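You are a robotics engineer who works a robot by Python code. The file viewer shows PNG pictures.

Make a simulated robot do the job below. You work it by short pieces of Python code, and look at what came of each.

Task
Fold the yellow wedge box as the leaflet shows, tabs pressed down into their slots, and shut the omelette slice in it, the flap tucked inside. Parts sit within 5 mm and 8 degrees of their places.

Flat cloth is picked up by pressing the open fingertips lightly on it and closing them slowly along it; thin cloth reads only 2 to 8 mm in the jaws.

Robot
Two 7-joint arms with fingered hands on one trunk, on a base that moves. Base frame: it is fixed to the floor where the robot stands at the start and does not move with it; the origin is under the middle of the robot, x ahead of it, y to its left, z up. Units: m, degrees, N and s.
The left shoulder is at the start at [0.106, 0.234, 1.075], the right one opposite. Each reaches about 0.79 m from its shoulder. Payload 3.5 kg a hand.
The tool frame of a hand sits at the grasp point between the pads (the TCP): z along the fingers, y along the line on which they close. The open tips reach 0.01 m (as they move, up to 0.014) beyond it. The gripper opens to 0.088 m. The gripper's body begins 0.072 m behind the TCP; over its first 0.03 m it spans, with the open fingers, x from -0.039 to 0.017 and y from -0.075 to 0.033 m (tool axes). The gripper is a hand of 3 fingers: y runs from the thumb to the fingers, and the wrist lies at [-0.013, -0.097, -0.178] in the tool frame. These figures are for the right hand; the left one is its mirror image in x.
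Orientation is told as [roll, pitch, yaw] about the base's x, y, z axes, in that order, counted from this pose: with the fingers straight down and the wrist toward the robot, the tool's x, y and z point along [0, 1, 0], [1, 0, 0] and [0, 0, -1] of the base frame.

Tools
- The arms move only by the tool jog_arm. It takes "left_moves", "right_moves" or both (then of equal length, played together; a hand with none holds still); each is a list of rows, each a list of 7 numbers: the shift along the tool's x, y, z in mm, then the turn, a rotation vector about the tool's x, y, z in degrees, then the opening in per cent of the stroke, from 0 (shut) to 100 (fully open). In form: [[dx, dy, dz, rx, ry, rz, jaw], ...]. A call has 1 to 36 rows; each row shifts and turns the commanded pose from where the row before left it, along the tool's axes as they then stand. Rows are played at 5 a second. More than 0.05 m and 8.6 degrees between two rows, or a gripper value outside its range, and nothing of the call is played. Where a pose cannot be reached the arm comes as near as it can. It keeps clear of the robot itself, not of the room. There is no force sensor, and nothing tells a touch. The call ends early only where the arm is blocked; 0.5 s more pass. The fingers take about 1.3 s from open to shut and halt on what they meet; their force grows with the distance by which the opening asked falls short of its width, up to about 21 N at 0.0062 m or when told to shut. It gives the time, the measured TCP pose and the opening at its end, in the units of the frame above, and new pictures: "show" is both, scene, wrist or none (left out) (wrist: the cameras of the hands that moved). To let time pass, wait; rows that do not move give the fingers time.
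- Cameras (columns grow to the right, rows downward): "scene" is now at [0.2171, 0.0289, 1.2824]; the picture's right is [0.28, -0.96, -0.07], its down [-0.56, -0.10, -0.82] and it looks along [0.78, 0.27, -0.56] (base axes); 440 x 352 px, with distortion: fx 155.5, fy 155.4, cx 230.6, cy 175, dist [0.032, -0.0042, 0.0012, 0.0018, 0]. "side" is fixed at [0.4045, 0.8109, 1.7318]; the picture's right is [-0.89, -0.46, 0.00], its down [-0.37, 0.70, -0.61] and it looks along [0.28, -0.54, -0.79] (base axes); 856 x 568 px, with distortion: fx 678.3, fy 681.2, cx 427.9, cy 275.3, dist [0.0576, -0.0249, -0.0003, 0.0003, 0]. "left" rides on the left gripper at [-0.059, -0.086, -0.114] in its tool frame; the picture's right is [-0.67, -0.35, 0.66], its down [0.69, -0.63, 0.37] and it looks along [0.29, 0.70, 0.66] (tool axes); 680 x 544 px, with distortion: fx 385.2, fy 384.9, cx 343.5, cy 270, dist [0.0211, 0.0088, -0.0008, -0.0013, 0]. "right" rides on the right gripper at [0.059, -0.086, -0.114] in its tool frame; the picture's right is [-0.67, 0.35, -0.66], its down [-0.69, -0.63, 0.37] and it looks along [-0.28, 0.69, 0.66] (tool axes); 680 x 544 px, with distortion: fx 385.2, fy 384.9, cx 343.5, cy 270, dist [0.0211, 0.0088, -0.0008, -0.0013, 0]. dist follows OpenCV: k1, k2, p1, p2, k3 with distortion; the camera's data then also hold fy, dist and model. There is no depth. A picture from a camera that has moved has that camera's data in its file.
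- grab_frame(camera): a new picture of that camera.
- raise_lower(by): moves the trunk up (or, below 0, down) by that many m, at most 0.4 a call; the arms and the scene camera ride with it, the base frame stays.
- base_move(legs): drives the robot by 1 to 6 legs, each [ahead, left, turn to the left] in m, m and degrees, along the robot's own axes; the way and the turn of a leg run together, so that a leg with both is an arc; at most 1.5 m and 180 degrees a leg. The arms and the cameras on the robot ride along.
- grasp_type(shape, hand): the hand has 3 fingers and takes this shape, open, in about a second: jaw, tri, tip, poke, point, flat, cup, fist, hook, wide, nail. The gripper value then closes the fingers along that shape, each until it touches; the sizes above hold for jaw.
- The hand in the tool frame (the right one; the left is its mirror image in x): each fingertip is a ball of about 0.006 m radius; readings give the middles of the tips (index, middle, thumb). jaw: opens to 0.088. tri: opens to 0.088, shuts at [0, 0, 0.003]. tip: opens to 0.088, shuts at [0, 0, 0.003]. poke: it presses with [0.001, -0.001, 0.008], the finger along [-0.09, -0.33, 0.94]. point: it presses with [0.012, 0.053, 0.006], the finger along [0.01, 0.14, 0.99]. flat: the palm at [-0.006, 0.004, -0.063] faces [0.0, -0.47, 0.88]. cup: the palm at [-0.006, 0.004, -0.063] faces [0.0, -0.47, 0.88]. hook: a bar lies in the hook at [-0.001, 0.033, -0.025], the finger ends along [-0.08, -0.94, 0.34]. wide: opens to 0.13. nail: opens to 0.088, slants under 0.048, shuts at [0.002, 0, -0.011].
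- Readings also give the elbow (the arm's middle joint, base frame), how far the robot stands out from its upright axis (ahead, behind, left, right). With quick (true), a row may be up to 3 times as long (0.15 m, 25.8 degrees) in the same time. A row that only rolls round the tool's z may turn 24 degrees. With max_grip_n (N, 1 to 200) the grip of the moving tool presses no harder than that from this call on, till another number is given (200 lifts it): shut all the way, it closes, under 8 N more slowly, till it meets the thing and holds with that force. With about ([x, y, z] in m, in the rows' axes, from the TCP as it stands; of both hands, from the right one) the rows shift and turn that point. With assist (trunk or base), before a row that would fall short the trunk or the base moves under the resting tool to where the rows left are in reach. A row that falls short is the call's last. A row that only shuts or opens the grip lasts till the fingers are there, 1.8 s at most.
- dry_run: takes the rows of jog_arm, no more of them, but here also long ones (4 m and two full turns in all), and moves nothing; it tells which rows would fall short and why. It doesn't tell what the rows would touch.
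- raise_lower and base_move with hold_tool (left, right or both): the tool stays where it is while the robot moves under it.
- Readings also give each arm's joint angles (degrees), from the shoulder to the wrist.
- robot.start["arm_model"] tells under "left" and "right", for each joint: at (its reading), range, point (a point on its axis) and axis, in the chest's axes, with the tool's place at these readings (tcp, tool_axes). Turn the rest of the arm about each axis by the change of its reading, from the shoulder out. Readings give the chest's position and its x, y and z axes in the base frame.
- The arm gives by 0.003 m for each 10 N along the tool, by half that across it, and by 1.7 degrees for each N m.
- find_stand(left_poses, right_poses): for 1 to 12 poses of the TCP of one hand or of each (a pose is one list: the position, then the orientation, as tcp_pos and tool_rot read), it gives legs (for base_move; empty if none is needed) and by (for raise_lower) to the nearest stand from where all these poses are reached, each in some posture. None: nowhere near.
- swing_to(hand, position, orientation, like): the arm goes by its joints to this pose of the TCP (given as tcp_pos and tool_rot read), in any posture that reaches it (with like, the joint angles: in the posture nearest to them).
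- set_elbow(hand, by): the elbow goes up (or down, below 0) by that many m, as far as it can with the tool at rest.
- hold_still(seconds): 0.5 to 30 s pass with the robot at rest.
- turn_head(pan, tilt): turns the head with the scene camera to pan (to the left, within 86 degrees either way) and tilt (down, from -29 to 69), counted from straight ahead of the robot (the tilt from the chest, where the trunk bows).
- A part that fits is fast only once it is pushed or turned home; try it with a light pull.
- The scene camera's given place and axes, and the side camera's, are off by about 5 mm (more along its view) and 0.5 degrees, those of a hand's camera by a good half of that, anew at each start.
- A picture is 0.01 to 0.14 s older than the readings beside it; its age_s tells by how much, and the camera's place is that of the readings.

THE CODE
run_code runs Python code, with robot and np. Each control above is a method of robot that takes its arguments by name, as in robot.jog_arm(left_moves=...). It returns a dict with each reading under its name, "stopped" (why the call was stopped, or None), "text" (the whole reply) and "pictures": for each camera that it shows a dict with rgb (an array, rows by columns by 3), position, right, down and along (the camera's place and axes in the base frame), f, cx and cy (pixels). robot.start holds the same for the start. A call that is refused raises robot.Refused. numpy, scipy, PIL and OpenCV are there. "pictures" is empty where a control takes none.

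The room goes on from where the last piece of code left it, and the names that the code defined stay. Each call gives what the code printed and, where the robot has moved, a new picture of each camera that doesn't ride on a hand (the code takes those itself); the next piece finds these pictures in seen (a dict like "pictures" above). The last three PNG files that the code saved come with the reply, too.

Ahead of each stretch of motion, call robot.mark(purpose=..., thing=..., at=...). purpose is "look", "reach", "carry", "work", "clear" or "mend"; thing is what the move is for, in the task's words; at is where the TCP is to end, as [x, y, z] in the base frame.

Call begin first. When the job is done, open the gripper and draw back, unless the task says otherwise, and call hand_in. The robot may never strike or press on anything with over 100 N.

Request:
begin()

```text
The code runs in /workdir/runs/start0.
time: 0.0
left_tcp_pos: [0.4522, 0.2354, 1.0879]
left_tool_rot: [-0.2, 0.1, 0.1]
left_opening: 0.0875
left_shape: jaw
left_fingertips: [[-0.0051, 0.0488, 0.0018], [0.0098, 0.0504, 0.0033], [0.0003, -0.0501, 0.0019]]
left_joint angles: [98.7, 89.1, -42.7, 127.6, 127.7, -114.2, 101.8]
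left_elbow: [0.2384, 0.4906, 1.1654]
right_tcp_pos: [0.5125, -0.0992, 1.0792]
right_tool_rot: [0.0, 0.1, -0.1]
right_opening: 0.0877
right_shape: jaw
right_fingertips: [[0.0046, 0.0492, 0.0015], [-0.0089, 0.05, 0.0029], [0.0004, -0.0504, 0.0016]]
right_joint angles: [134.4, 65.4, -88.1, 112.8, -120.1, 94.1, -130.6]
right_elbow: [0.3049, -0.3812, 1.2518]
trunk travel left (down, up): [-0.15, 0.305]
robot x, y, heading: [0.002, 0.0012, -0.1]
stands out: [0.578, 0.234, 0.555, 0.445]
chest position: [0.0469, 0.0006, 1.0678]
chest axes: [[0.9694, -0.0001, -0.2454], [0.0, 1.0, -0.0006], [0.2454, 0.0006, 0.9694]]
head pan, tilt: [17.0, 20.7]
at 0 s; pictures: scene, side
```

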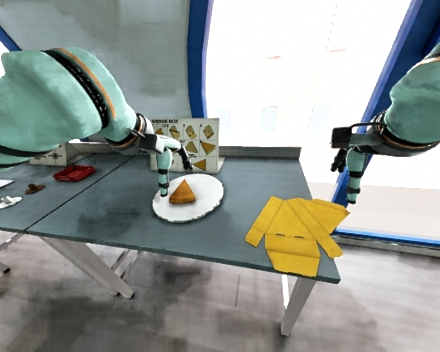

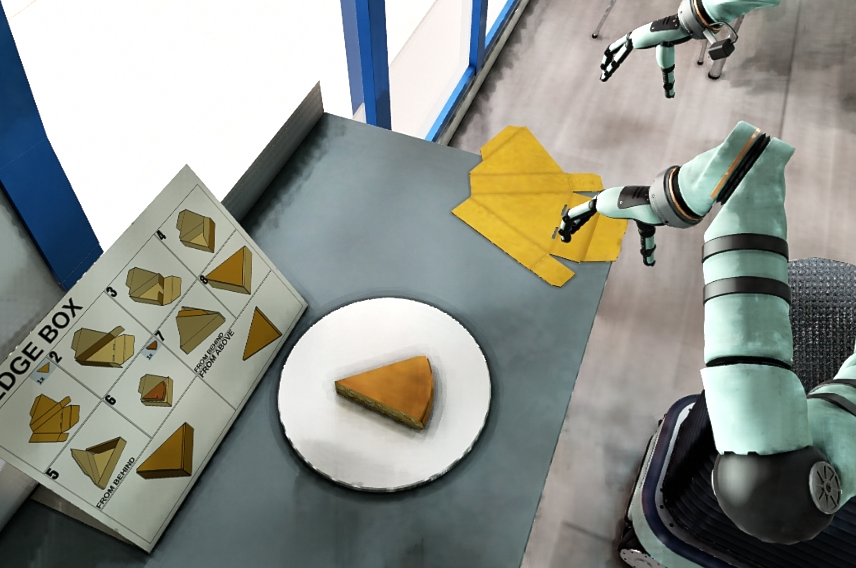

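```python
import cv2, json, os
from PIL import Image
print(robot.start.keys())
print({k:(v if k not in('pictures','text') else None) for k,v in robot.start.items()})
P=robot.start['pictures']
for k,v in P.items(): print(k,{a:(b if a!='rgb' else b.shape) for a,b in v.items()})
def crop(rgb,x0,y0,x1,y1,s,name):
    im=Image.fromarray(rgb[y0:y1,x0:x1]).resize((int((x1-x0)*s),int((y1-y0)*s)),Image.LANCZOS); im.save(name)
crop(P['side']['rgb'],0,150,320,568,3,'leaf.png')
L=robot.grab_frame(camera='left'); R=robot.grab_frame(camera='right')
print(L.keys())
Image.fromarray(L['pictures']['left']['rgb']).save('l.png')
Image.fromarray(R['pictures']['right']['rgb']).save('r.png')
```

```text
dict_keys(['stopped', 'text', 'time', 'left_tcp_pos', 'left_tool_rot', 'left_opening', 'left_shape', 'left_fingertips', 'left_joint angles', 'left_elbow', 'right_tcp_pos', 'right_tool_rot', 'right_opening', 'right_shape', 'right_fingertips', 'right_joint angles', 'right_elbow', 'trunk travel left (down, up)', 'robot x, y, heading', 'stands out', 'chest position', 'chest axes', 'head pan, tilt', 'pictures', 'arm_model'])
{'stopped': None, 'text': None, 'time': 0.0, 'left_tcp_pos': [0.4522, 0.2354, 1.0879], 'left_tool_rot': [-0.2, 0.1, 0.1], 'left_opening': 0.0875, 'left_shape': 'jaw', 'left_fingertips': [[-0.0051, 0.0488, 0.0018], [0.0098, 0.0504, 0.0033], [0.0003, -0.0501, 0.0019]], 'left_joint angles': [98.7, 89.1, -42.7, 127.6, 127.7, -114.2, 101.8], 'left_elbow': [0.2384, 0.4906, 1.1654], 'right_tcp_pos': [0.5125, -0.0992, 1.0792], 'right_tool_rot': [0.0, 0.1, -0.1], 'right_opening': 0.0877, 'right_shape': 'jaw', 'right_fingertips': [[0.0046, 0.0492, 0.0015], [-0.0089, 0.05, 0.0029], [0.0004, -0.0504, 0.0016]], 'right_joint angles': [134.4, 65.4, -88.1, 112.8, -120.1, 94.1, -130.6], 'right_elbow':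 [0.3049, -0.3812, 1.2518], 'trunk travel left (down, up)': [-0.15, 0.305], 'robot x, y, heading': [0.002, 0.0012, -0.1], 'stands out': [0.578, 0.234, 0.555, 0.445], 'chest position': [0.0469, 0.0006, 1.0678], 'chest axes': [[0.9694, -0.0001, -0.2454], [0.0, 1.0, -0.0006], [0.2454, 0.0006, 0.9694]], 'head pan, tilt': [17.0, 20.7], 'pictures': None, 'arm_model': {'left': {'at': [98.68, 89.13, -42.67, 127.56, 127.73, -114.19, 101.78], 'range': [[-66.0, 170.0], [-23.0, 147.0], [-147.0, 147.0], [2.0, 144.0], [-164.0, 164.0], [-164.0, 164.0], [-172.0, 172.0]], 'point': [[0.0358, 0.1724, 0.0006], [0.0554, 0.233, 0.0226], [0.083, 0.3138, 0.0522], [0.1624, 0.4895, 0.1421], [0.1995, 0.42, 0.1969], [0.244, 0.2455, 0.2701], [0.287, 0.2456, 0.2358]], 'axis': [[0.0012, -0.9552, -0.296], [-0.1544, -0.2927, 0.9437], [-0.3051, -0.8943, -0.3273], [0.7956, -0.0505, -0.6037], [-0.2289, 0.8976, -0.3767], [-0.9202, 0.1758, -0.3497], [-0.781, -0.0006, 0.6245]], 'slides': [False, False, False, False, False, False, False], 'tcp': [0.382, 0.233, 0.1219], 'tool_axes': [[-0.001, 1.0, -0.0002], [0.9688, 0.001, 0.2479], [0.2479, 0.0, -0.9688]]}, 'right': {'at': [134.39, 65.37, -88.09, 112.78, -120.08, 94.11, -130.57], 'range': [[-66.0, 170.0], [-23.0, 147.0], [-147.0, 147.0], [2.0, 144.0], [-164.0, 164.0], [-164.0, 164.0], [-172.0, 172.0]], 'point': [[0.0359, -0.1736, 0.0004], [0.05, -0.231, 0.0327], [0.0928, -0.2829, 0.093], [0.2074, -0.381, 0.2431], [0.2517, -0.2997, 0.2684], [0.3071, -0.1136, 0.2766], [0.35, -0.1135, 0.2422]], 'axis': [[-0.001, -0.9555, 0.295], [0.7021, -0.2107, -0.6802], [0.4741, -0.5745, 0.6673], [-0.7194, 0.1842, 0.6697], [0.2845, 0.9578, 0.0422], [-0.0203, 0.5646, -0.8251], [0.7807, 0.0007, -0.625]], 'slides': [False, False, False, False, False, False, False], 'tcp': [0.4449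, -0.1007, 0.1282], 'tool_axes': [[0.0005, 1.0, 0.0017], [0.9689, -0.0009, 0.2474], [0.2474, 0.0015, -0.9689]]}}}
scene {'position': array([0.2171, 0.0289, 1.2824]), 'right': array([ 0.2829, -0.9565, -0.0711]), 'down': array([-0.5575, -0.1037, -0.8237]), 'along': array([ 0.7805,  0.2727, -0.5626]), 'f': 155.5, 'cx': 230.6, 'cy': 175.0, 'fy': 155.4, 'dist': array([ 0.032 , -0.0042,  0.0012,  0.0018,  0.    ]), 'model': 'radial', 'age_s': 0.038, 'rgb': (352, 440, 3)}
right {'position': array([ 0.4294, -0.0404,  1.192 ]), 'right': array([ 0.3494, -0.6706,  0.6542]), 'down': array([-0.6305, -0.6849, -0.3653]), 'along': array([ 0.6931, -0.2848, -0.6622]), 'f': 385.2, 'cx': 343.5, 'cy': 270.0, 'fy': 384.9, 'dist': array([ 0.0211,  0.0088, -0.0008, -0.0013,  0.    ]), 'model': 'radial', 'age_s': 0.034, 'rgb': (544, 680, 3)}
left {'position': array([0.3667, 0.1761, 1.2041]), 'right': array([-0.3488, -0.6705, -0.6547]), 'down': array([-0.6307,  0.6847, -0.3652]), 'along': array([ 0.6932,  0.2856, -0.6617]), 'f': 385.2, 'cx': 343.5, 'cy': 270.0, 'fy': 384.9, 'dist': array([ 0.0211,  0.0088, -0.0008, -0.0013,  0.    ]), 'model': 'radial', 'age_s': 0.035, 'rgb': (544, 680, 3)}
side {'position': array([0.4045, 0.8109, 1.7318]), 'right': array([-0.8877, -0.4604,  0.    ]), 'down': array([-0.3656,  0.7048, -0.6079]), 'along': array([ 0.2799, -0.5396, -0.794 ]), 'f': 678.3, 'cx': 427.9, 'cy': 275.3, 'fy': 681.2, 'dist': array([ 0.0576, -0.0249, -0.0003,  0.0003,  0.    ]), 'model': 'radial', 'age_s': 0.021, 'rgb': (568, 856, 3)}
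dict_keys(['stopped', 'text', 'taken', 'pictures'])
at 0 s; pictures: leaf.png, l.png, r.png
```

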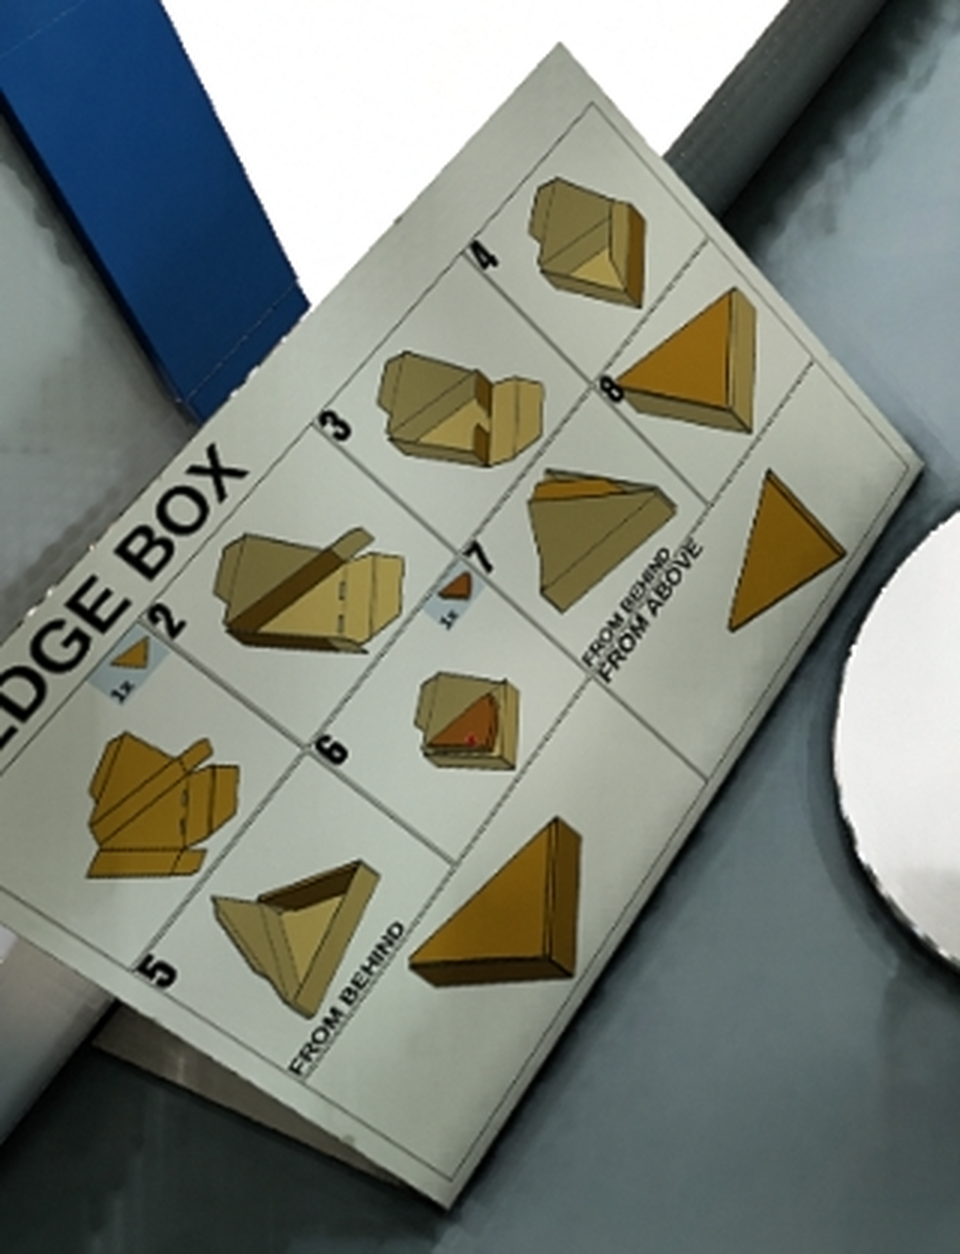

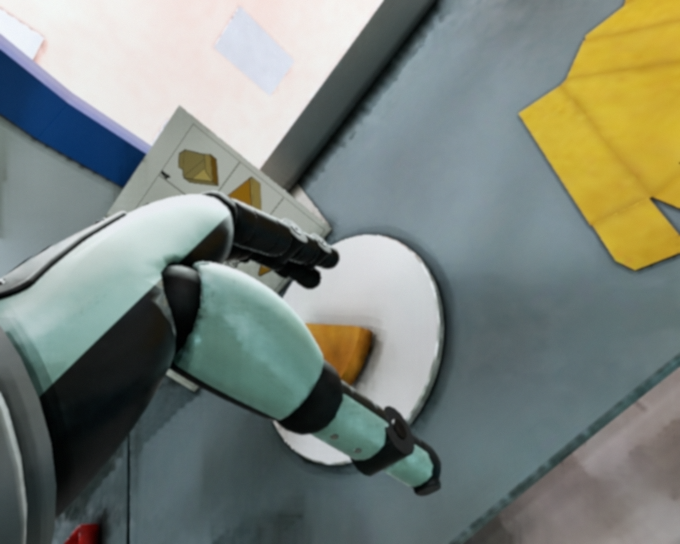

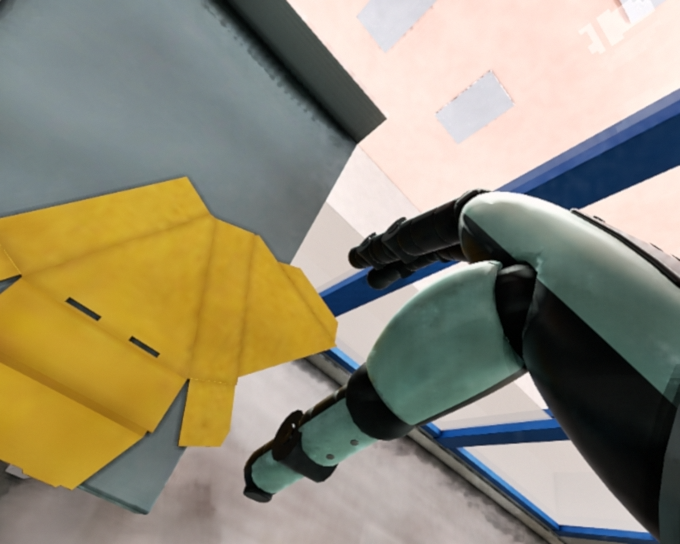

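```python
def Kd(c):
    return np.array([[c['f'],0,c['cx']],[0,c.get('fy',c['f']),c['cy']],[0,0,1]]), np.array(c.get('dist',np.zeros(5)),float)
def Rc(c):
    M=np.array([c['right'],c['down'],c['along']],float)
    U,S,Vt=np.linalg.svd(M); return U@Vt
def ray(c,u,v):
    K,d=Kd(c); p=cv2.undistortPoints(np.array([[[u,v]]],float),K,d)[0,0]
    r=Rc(c).T@np.array([p[0],p[1],1]); return np.array(c['position']), r/np.linalg.norm(r)
def onz(c,u,v,z):
    o,r=ray(c,u,v); return o+r*(z-o[2])/r[2]
def proj(c,pts):
    K,d=Kd(c); pts=np.atleast_2d(np.array(pts,float)); q=(pts-np.array(c['position']))@Rc(c).T
    x=q[:,0]/q[:,2]; y=q[:,1]/q[:,2]; r2=x*x+y*y
    k=1+d[0]*r2+d[1]*r2**2+d[4]*r2**3
    xd=x*k+2*d[2]*x*y+d[3]*(r2+2*x*x); yd=y*k+d[2]*(r2+2*y*y)+2*d[3]*x*y
    out=np.stack([K[0,0]*xd+K[0,2],K[1,1]*yd+K[1,2]],1); out[q[:,2]<=0.005]=-9999
    return out
def tri(*obs):
    A=np.zeros((3,3));b=np.zeros(3);rs=[]
    for c,u,v in obs:
        o,r=ray(c,u,v);M=np.eye(3)-np.outer(r,r);A+=M;b+=M@o;rs.append((o,M))
    p=np.linalg.solve(A,b); return p,[round(float(np.linalg.norm(M@(p-o))),4) for o,M in rs]
def ortho(c,z,x0,x1,y0,y1,res=0.0005,grid=0.05):
    xs=np.arange(x1,x0,-res); ys=np.arange(y1,y0,-res)
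    X,Y=np.meshgrid(xs,ys,indexing='ij')
    uv=proj(c,np.stack([X.ravel(),Y.ravel(),np.full(X.size,z)],1)).astype(np.float32)
    im=cv2.remap(c['rgb'],uv[:,0].reshape(X.shape),uv[:,1].reshape(X.shape),cv2.INTER_CUBIC)
    im=np.ascontiguousarray(im)
    if grid:
        for x in np.arange(np.ceil(x0/grid)*grid,x1,grid):
            r=int(round((x1-x)/res)); cv2.putText(im,'%.2f'%x,(0,r),0,0.4,(255,0,0),1)
            for y in np.arange(np.ceil(y0/grid)*grid,y1,grid):
                cc=int(round((y1-y)/res)); cv2.drawMarker(im,(cc,r),(255,0,0),cv2.MARKER_CROSS,7,1)
        for y in np.arange(np.ceil(y0/grid)*grid,y1,grid):
            cv2.putText(im,'%.2f'%y,(int(round((y1-y)/res))-15,12),0,0.4,(255,0,0),1)
    return im
def save(im,n): Image.fromarray(im).save(n)
np.set_printoptions(precision=4,suppress=True,linewidth=160)
S0=P['side'];C0=P['scene'];L0=L['pictures']['left'];R0=R['pictures']['right']
crop(S0['rgb'],430,100,660,310,5,'a.png')
crop(R0['rgb'],0,150,360,530,3,'b.png')
# leaflet rectify
src=np.float32([[186.5,164],[307.5,305],[149.5,552],[-60,412]])
print(tri((S0,452,211),(L0,519,114)), tri((S0,470,172),(R0,215,217)))
H=cv2.getPerspectiveTransform(np.float32([[197.5,184],[303,304],[148.5,543],[45,472]]),np.float32([[1400,0],[1400,1100],[50,1100],[50,0]]))
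```

```text
(array([0.7591, 0.0295, 0.8035]), [0.0026, 0.0026]) (array([ 0.7414, -0.0327,  0.8349]), [0.0215, 0.0215])
at 0 s; pictures: a.png, b.png
```

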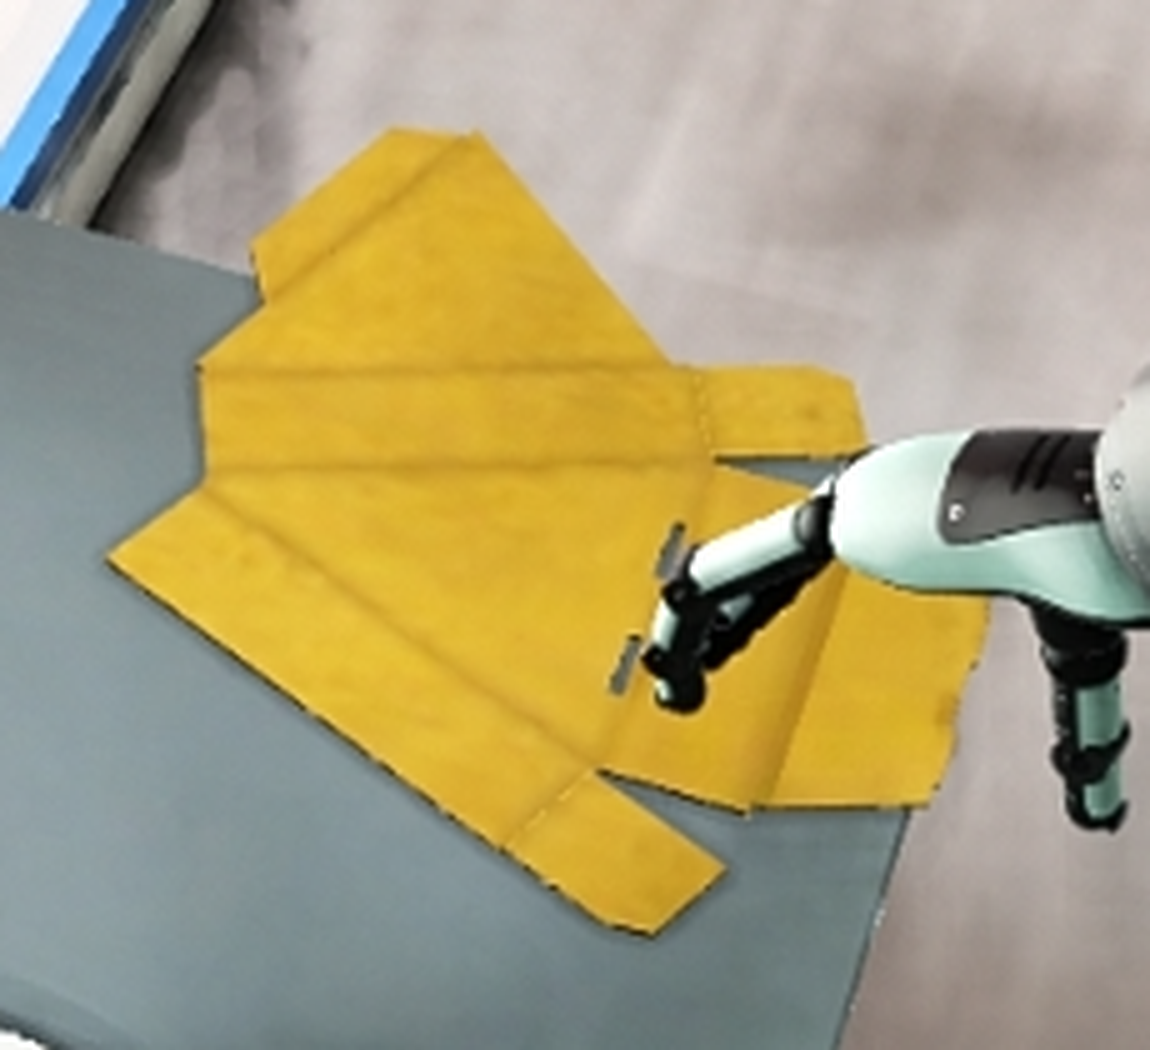

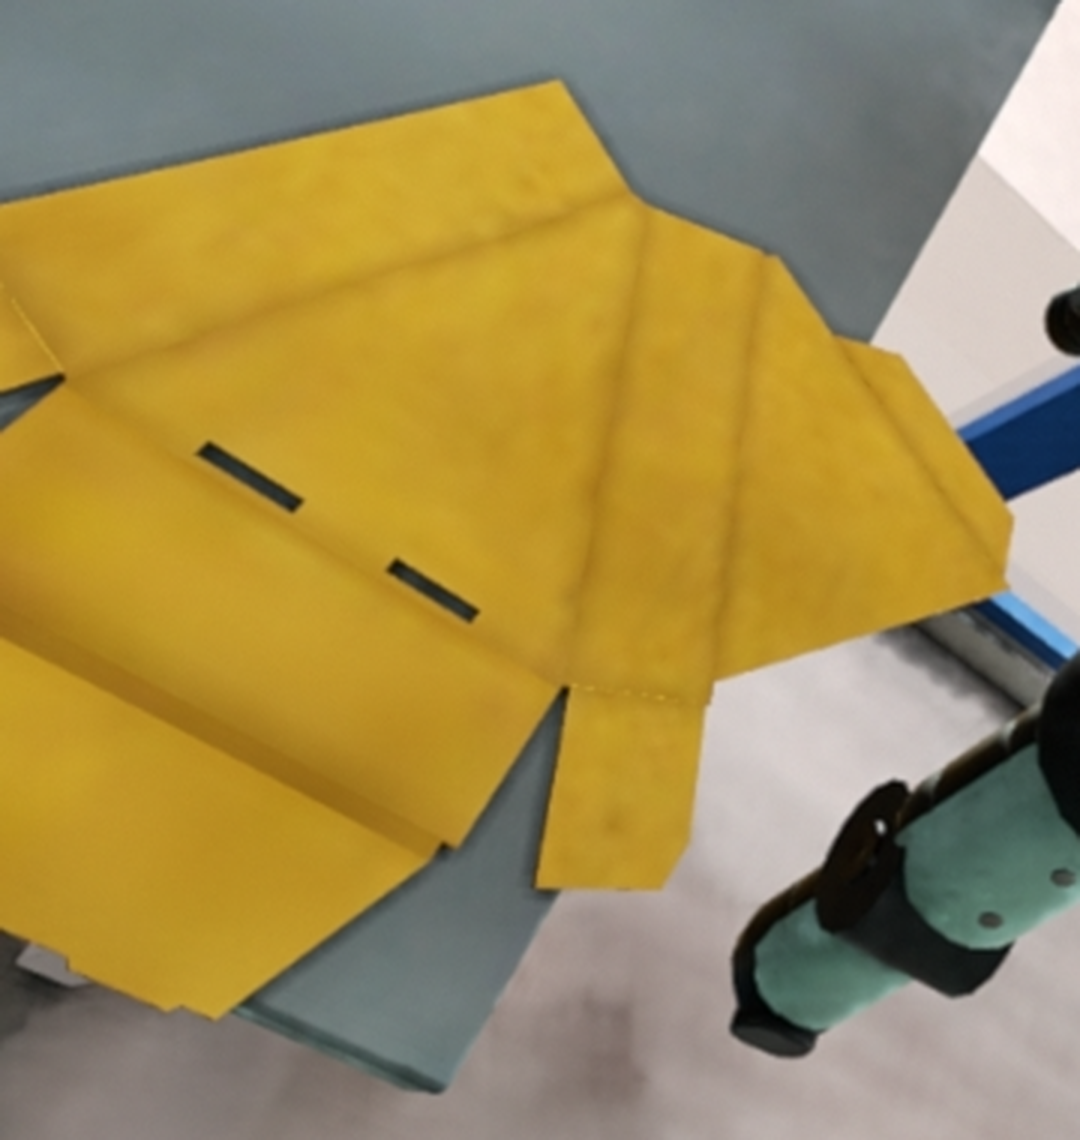

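```python
sa=lambda u,v:(S0,430+u/5-0.4,100+v/5-0.4)
rb=lambda u,v:(R0,u/3-0.33,150+v/3-0.33)
pairs={'Lwall_tip_top':[sa(107,557),rb(560,80),(L0,519,114)],
'apexL':[sa(203,484),rb(632,193)],
'Rwall_tip_top':[sa(198,365),rb(775,256)],
'flapstart':[sa(268,305),rb(833,336)],
'flap1':[sa(250,245),rb(900,353)],
'flap2':[sa(390,127),rb(1014,518)],
'lidcorner':[sa(478,130),rb(1008,588)],
'lidhingecorner':[sa(672,362),rb(714,682)],
'floorR':[sa(714,460),rb(568,686)],
'floorL':[sa(594,768),rb(65,375),(L0,650,197)],
'slotR_R':[sa(681,523),rb(476,617)],
'slotL_L':[sa(617,694),rb(202,449)],
}
for k,v in pairs.items(): print(k,*tri(*v))
```

```text
Lwall_tip_top [0.7596 0.0298 0.8019] [0.004, 0.0024, 0.0016]
apexL [ 0.7437 -0.0205  0.8025] [0.0036, 0.0036]
Rwall_tip_top [ 0.7741 -0.0794  0.8002] [0.0032, 0.0032]
flapstart [ 0.7634 -0.1212  0.8011] [0.0034, 0.0034]
flap1 [ 0.7853 -0.1514  0.7992] [0.0032, 0.0032]
flap2 [ 0.7646 -0.2454  0.7957] [0.0039, 0.0039]
lidcorner [ 0.7304 -0.2575  0.798 ] [0.0041, 0.0041]
lidhingecorner [ 0.6089 -0.1625  0.8026] [0.0045, 0.0045]
floorR [ 0.5766 -0.1209  0.803 ] [0.0038, 0.0038]
floorL [0.5614 0.0421 0.8045] [0.0042, 0.0033, 0.0013]
slotR_R [ 0.576  -0.0839  0.8038] [0.0038, 0.0038]
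slotL_L [0.5671 0.0054 0.8046] [0.0035, 0.0035]
at 0 s; pictures: none, as the robot has not moved
```

```python
a=ortho(R0,0.802,0.40,0.85,-0.32,0.15,0.0005); save(a,'a.png')
b=ortho(S0,0.802,0.35,1.05,-0.32,0.75,0.001); save(b,'b.png')
# leaflet: homography from the grid corners
lf=lambda u,v:[u/3-0.33,150+v/3-0.33]
src=np.float32([lf(592,102),lf(908,462),lf(445,1178),lf(137,968),lf(812,362),lf(303,1080)])
srcu=src
H,_=cv2.findHomography(np.float32([lf(592,102),lf(908,462),lf(445,1178),lf(137,968)]),np.float32([[1500,100],[1500,1150],[50,1150],[50,450]]))
H=cv2.getPerspectiveTransform(np.float32([lf(466,253),lf(708,505),lf(455,862),lf(150,622)]),np.float32([[1130,100],[1130,820],[410,820],[410,100]]))
w=cv2.warpPerspective(S0['rgb'],H,(1550,1250),flags=cv2.INTER_LANCZOS4); save(w,'leaf.png')
```

```text
at 0 s; pictures: a.png, b.png, leaf.png
```

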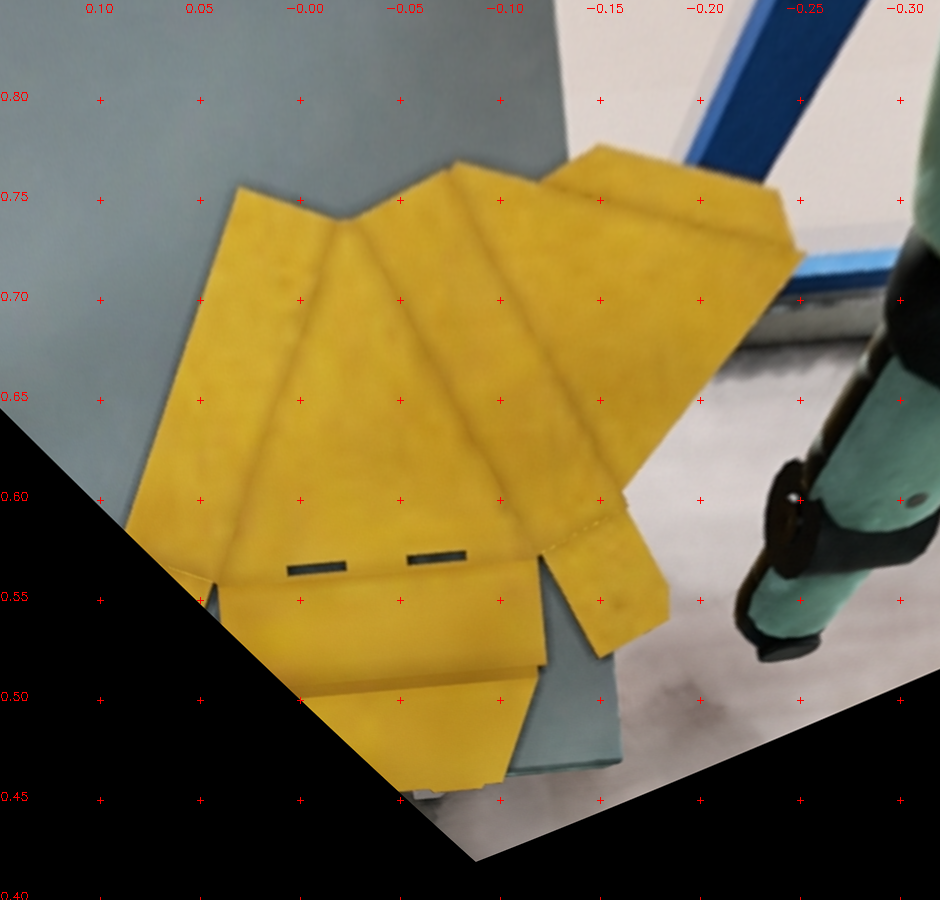

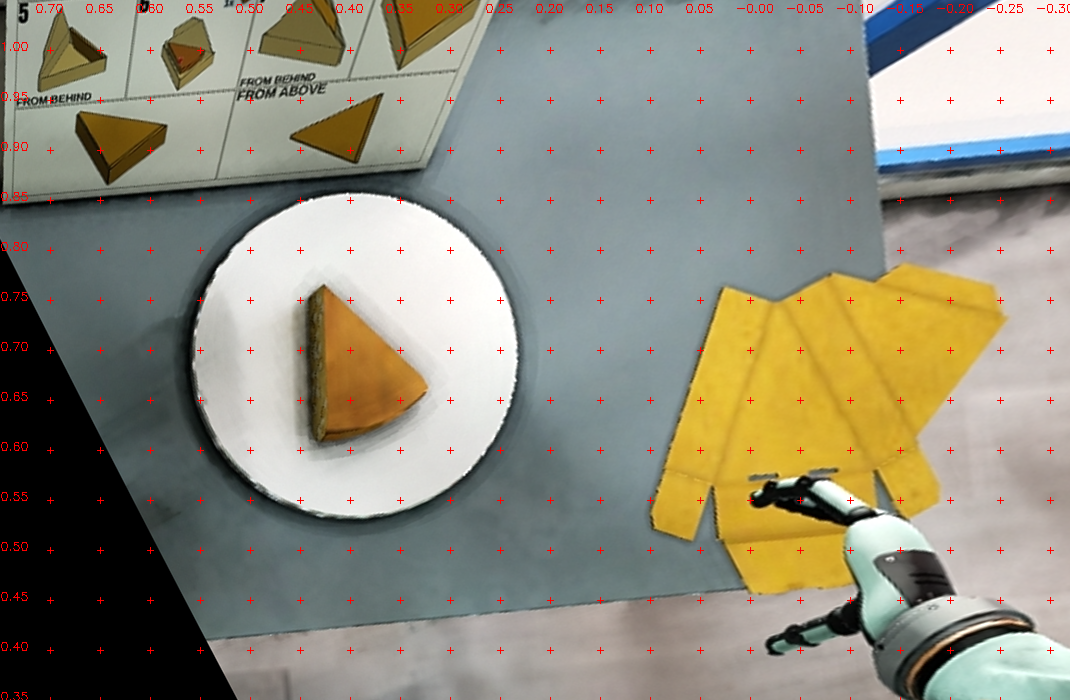

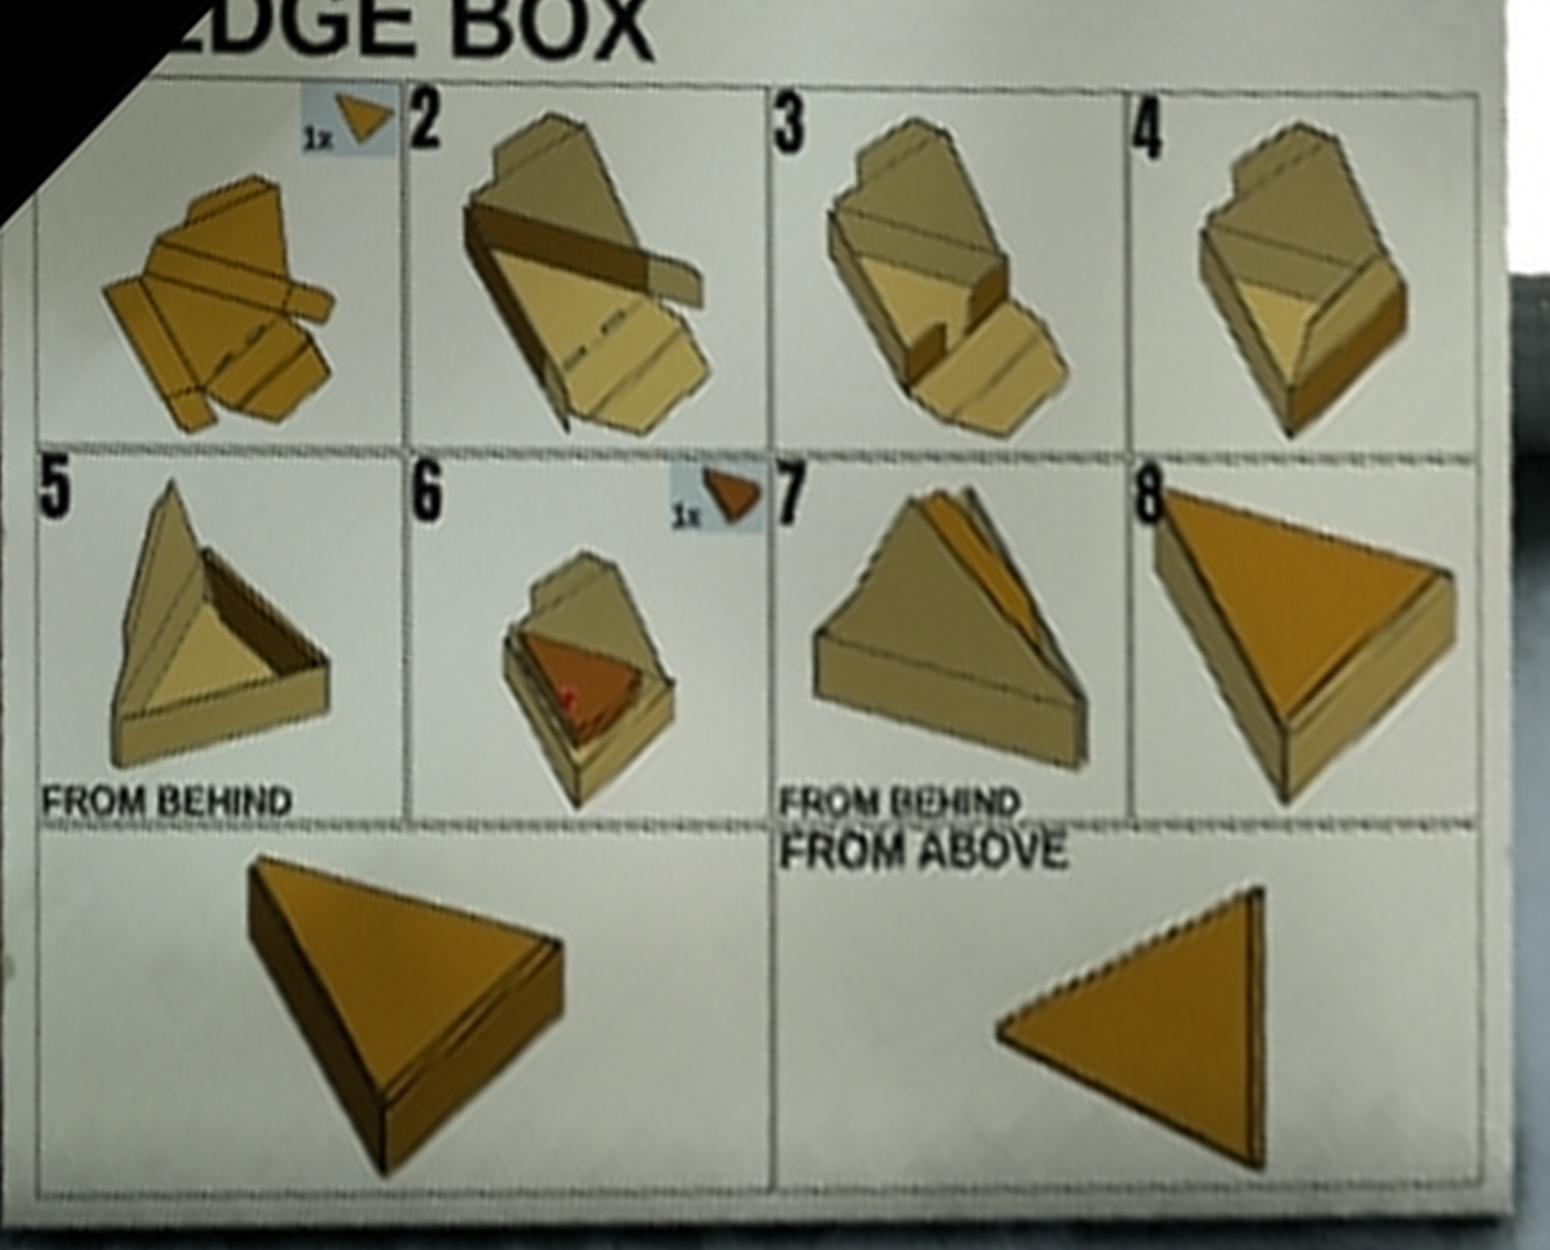

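```python
from scipy.spatial.transform import Rotation as Rot, Slerp
R00=np.array([[0,1,0],[1,0,0],[0,0,-1.]]).T
def RM(rpy): return Rot.from_euler('xyz',rpy,degrees=True).as_matrix()@R00
def RPY(R): return Rot.from_matrix(R@R00.T).as_euler('xyz',degrees=True)
r=robot.dry_run(right_moves=[[60,100,200,0,0,0,50]])
print(r)
print(robot.find_stand(right_poses=[[0.62,-0.04,0.81,0,0,5],[0.5,-0.04,0.81,0,0,5]]))
crop(R0['rgb'],0,380,200,520,6,'a.png')
crop(L0['rgb'],480,0,680,300,4,'b.png')
crop(C0['rgb'],140,110,380,290,5,'c.png')
```

```text
{'stopped': None, 'text': 'every row is in reach\nright fingertips at the last pose, as now bent (base frame): [[0.661, -0.035, 0.879], [0.662, -0.049, 0.878], [0.562, -0.04, 0.88]]', 'every row is in reach': '', 'right fingertips at the last pose, as now bent (base frame)': [[0.661, -0.035, 0.879], [0.662, -0.049, 0.878], [0.562, -0.04, 0.88]], 'pictures': {}}
{'stopped': None, 'text': 'legs: []\nby: 0.0', 'legs': [], 'by': 0.0, 'pictures': {}}
at 0 s; pictures: scene, side, a.png, b.png, c.png
```

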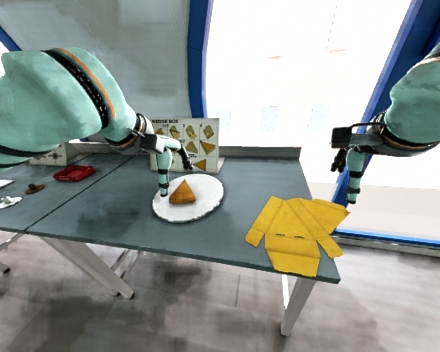

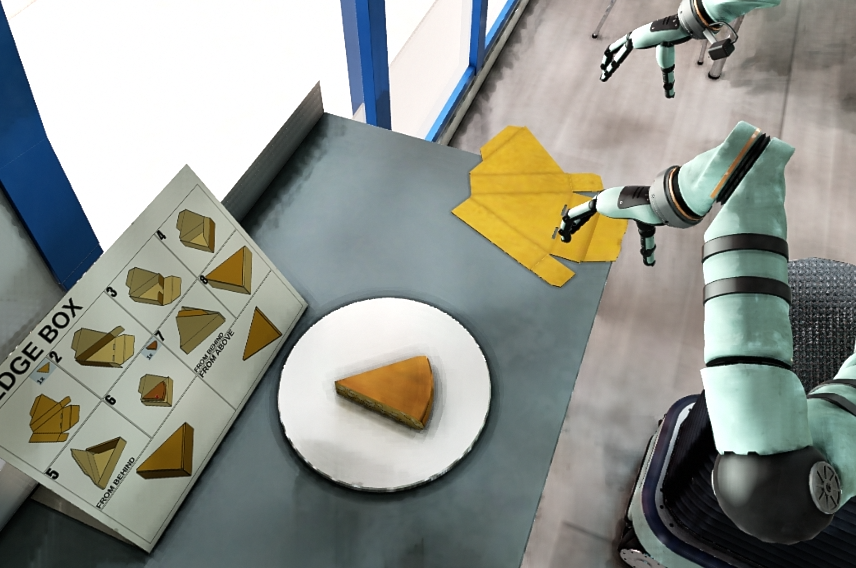

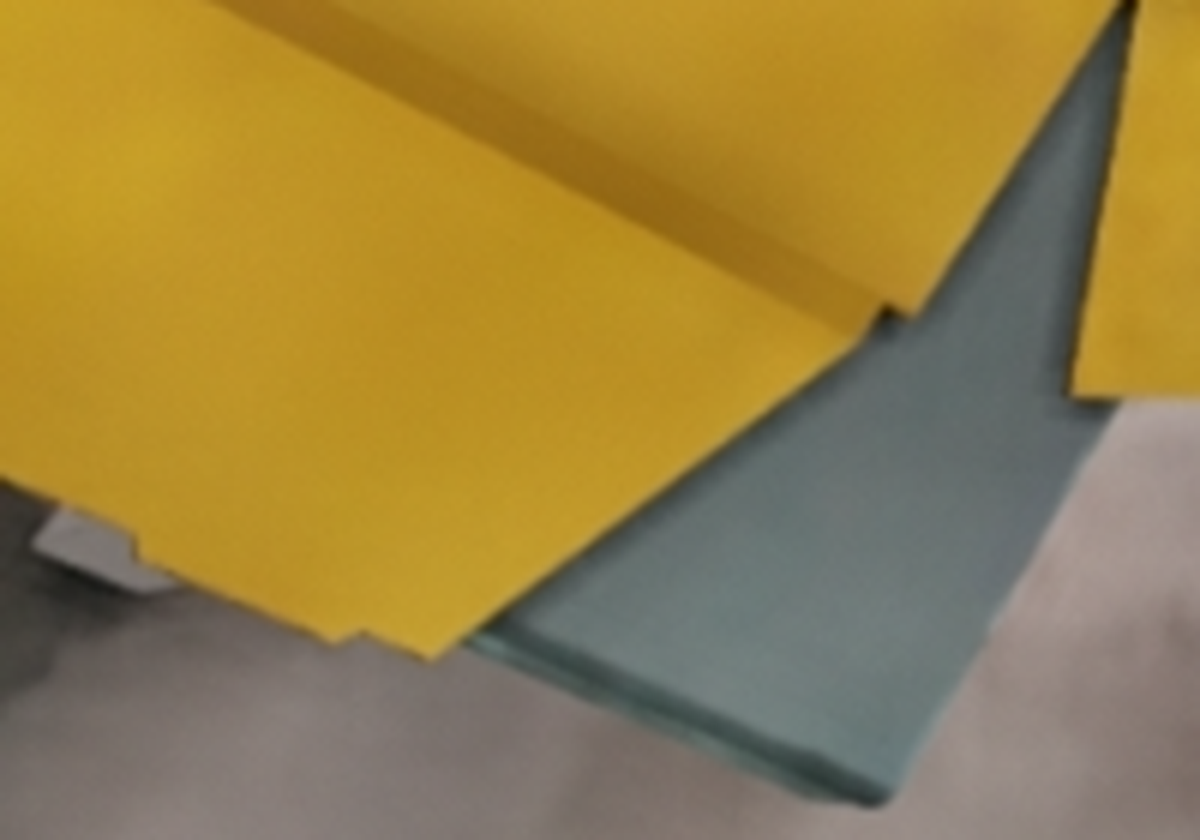

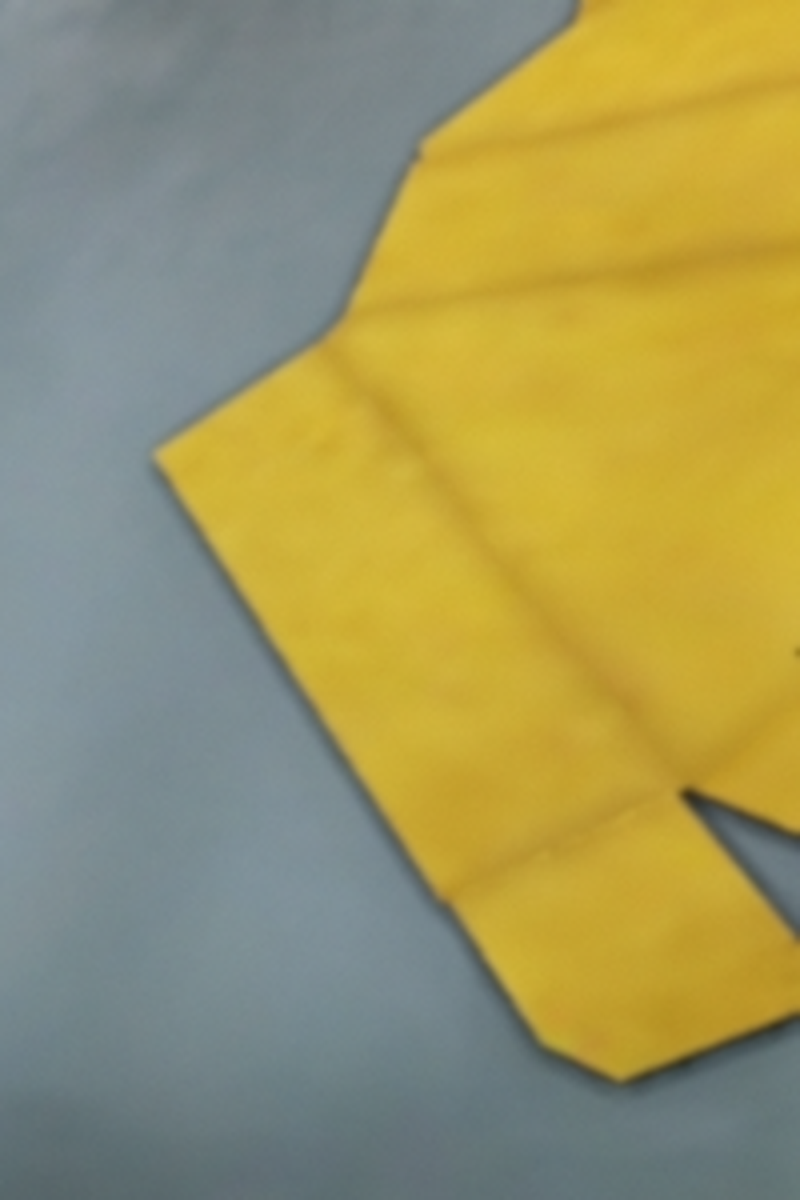

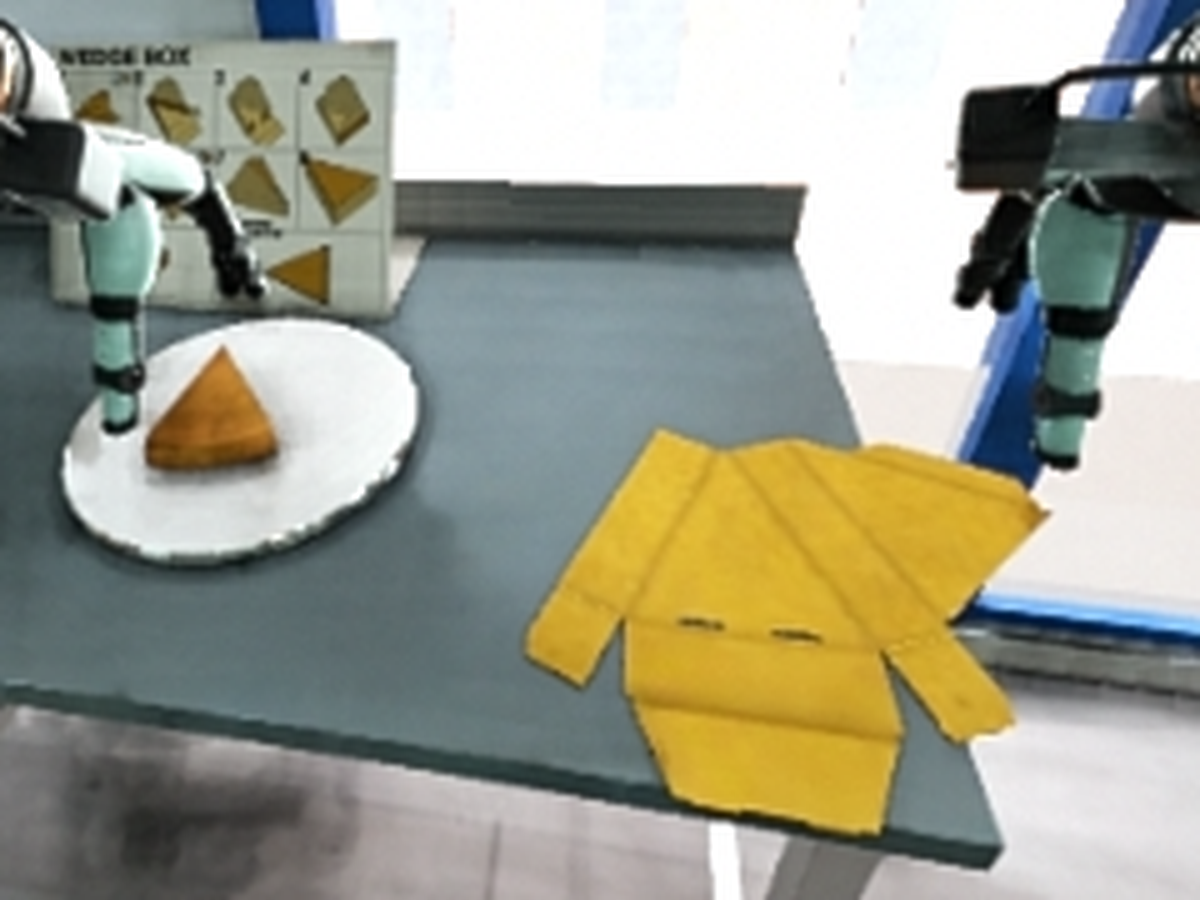

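```python
st=robot.start
def pose(r,h): return np.array(r[h+'_tcp_pos'],float),RM(r[h+'_tool_rot'])
def tips(r,h):
    p,R=pose(r,h); return p+np.array(r[h+'_fingertips'])@R.T
def view(c,box,s,pts=None,rad=0.006,lines=None,name=None,gamma=1.0):
    x0,y0,x1,y1=box
    rgb=c['rgb'][y0:y1,x0:x1]
    if gamma!=1: rgb=(255*(rgb/255.)**gamma).astype(np.uint8)
    im=np.array(Image.fromarray(rgb).resize((int((x1-x0)*s),int((y1-y0)*s)),Image.LANCZOS))
    f=lambda uv:(int(round((uv[0]-x0+0.5)*s-0.5)),int(round((uv[1]-y0+0.5)*s-0.5)))
    if pts is not None:
        for p in pts:
            uv=proj(c,p)[0]; d=np.linalg.norm(np.array(p)-c['position'])
            cv2.circle(im,f(uv),max(2,int(rad/d*c['f']*s)),(255,0,0),1,cv2.LINE_AA)
    if lines is not None:
        for ln in lines:
            ln=np.array(ln); 
            for a,b in zip(ln[:-1],ln[1:]):
                uv=proj(c,a+(b-a)*np.linspace(0,1,8)[:,None])
                if (np.abs(uv)>4000).any(): continue
                for i in range(7): cv2.line(im,f(uv[i]),f(uv[i+1]),(255,0,255),1,cv2.LINE_AA)
    if name: save(im,name)
    return im
T=np.vstack([tips(st,'left'),tips(st,'right')])
view(R0,(220,160,560,520),3,T,name='a.png',gamma=0.6)
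view(L0,(140,170,480,530),3,T,name='b.png',gamma=0.6)
view(S0,(540,0,800,290),4,T,name='c.png',gamma=0.7);
```

```text
at 0 s; pictures: a.png, b.png, c.png
```

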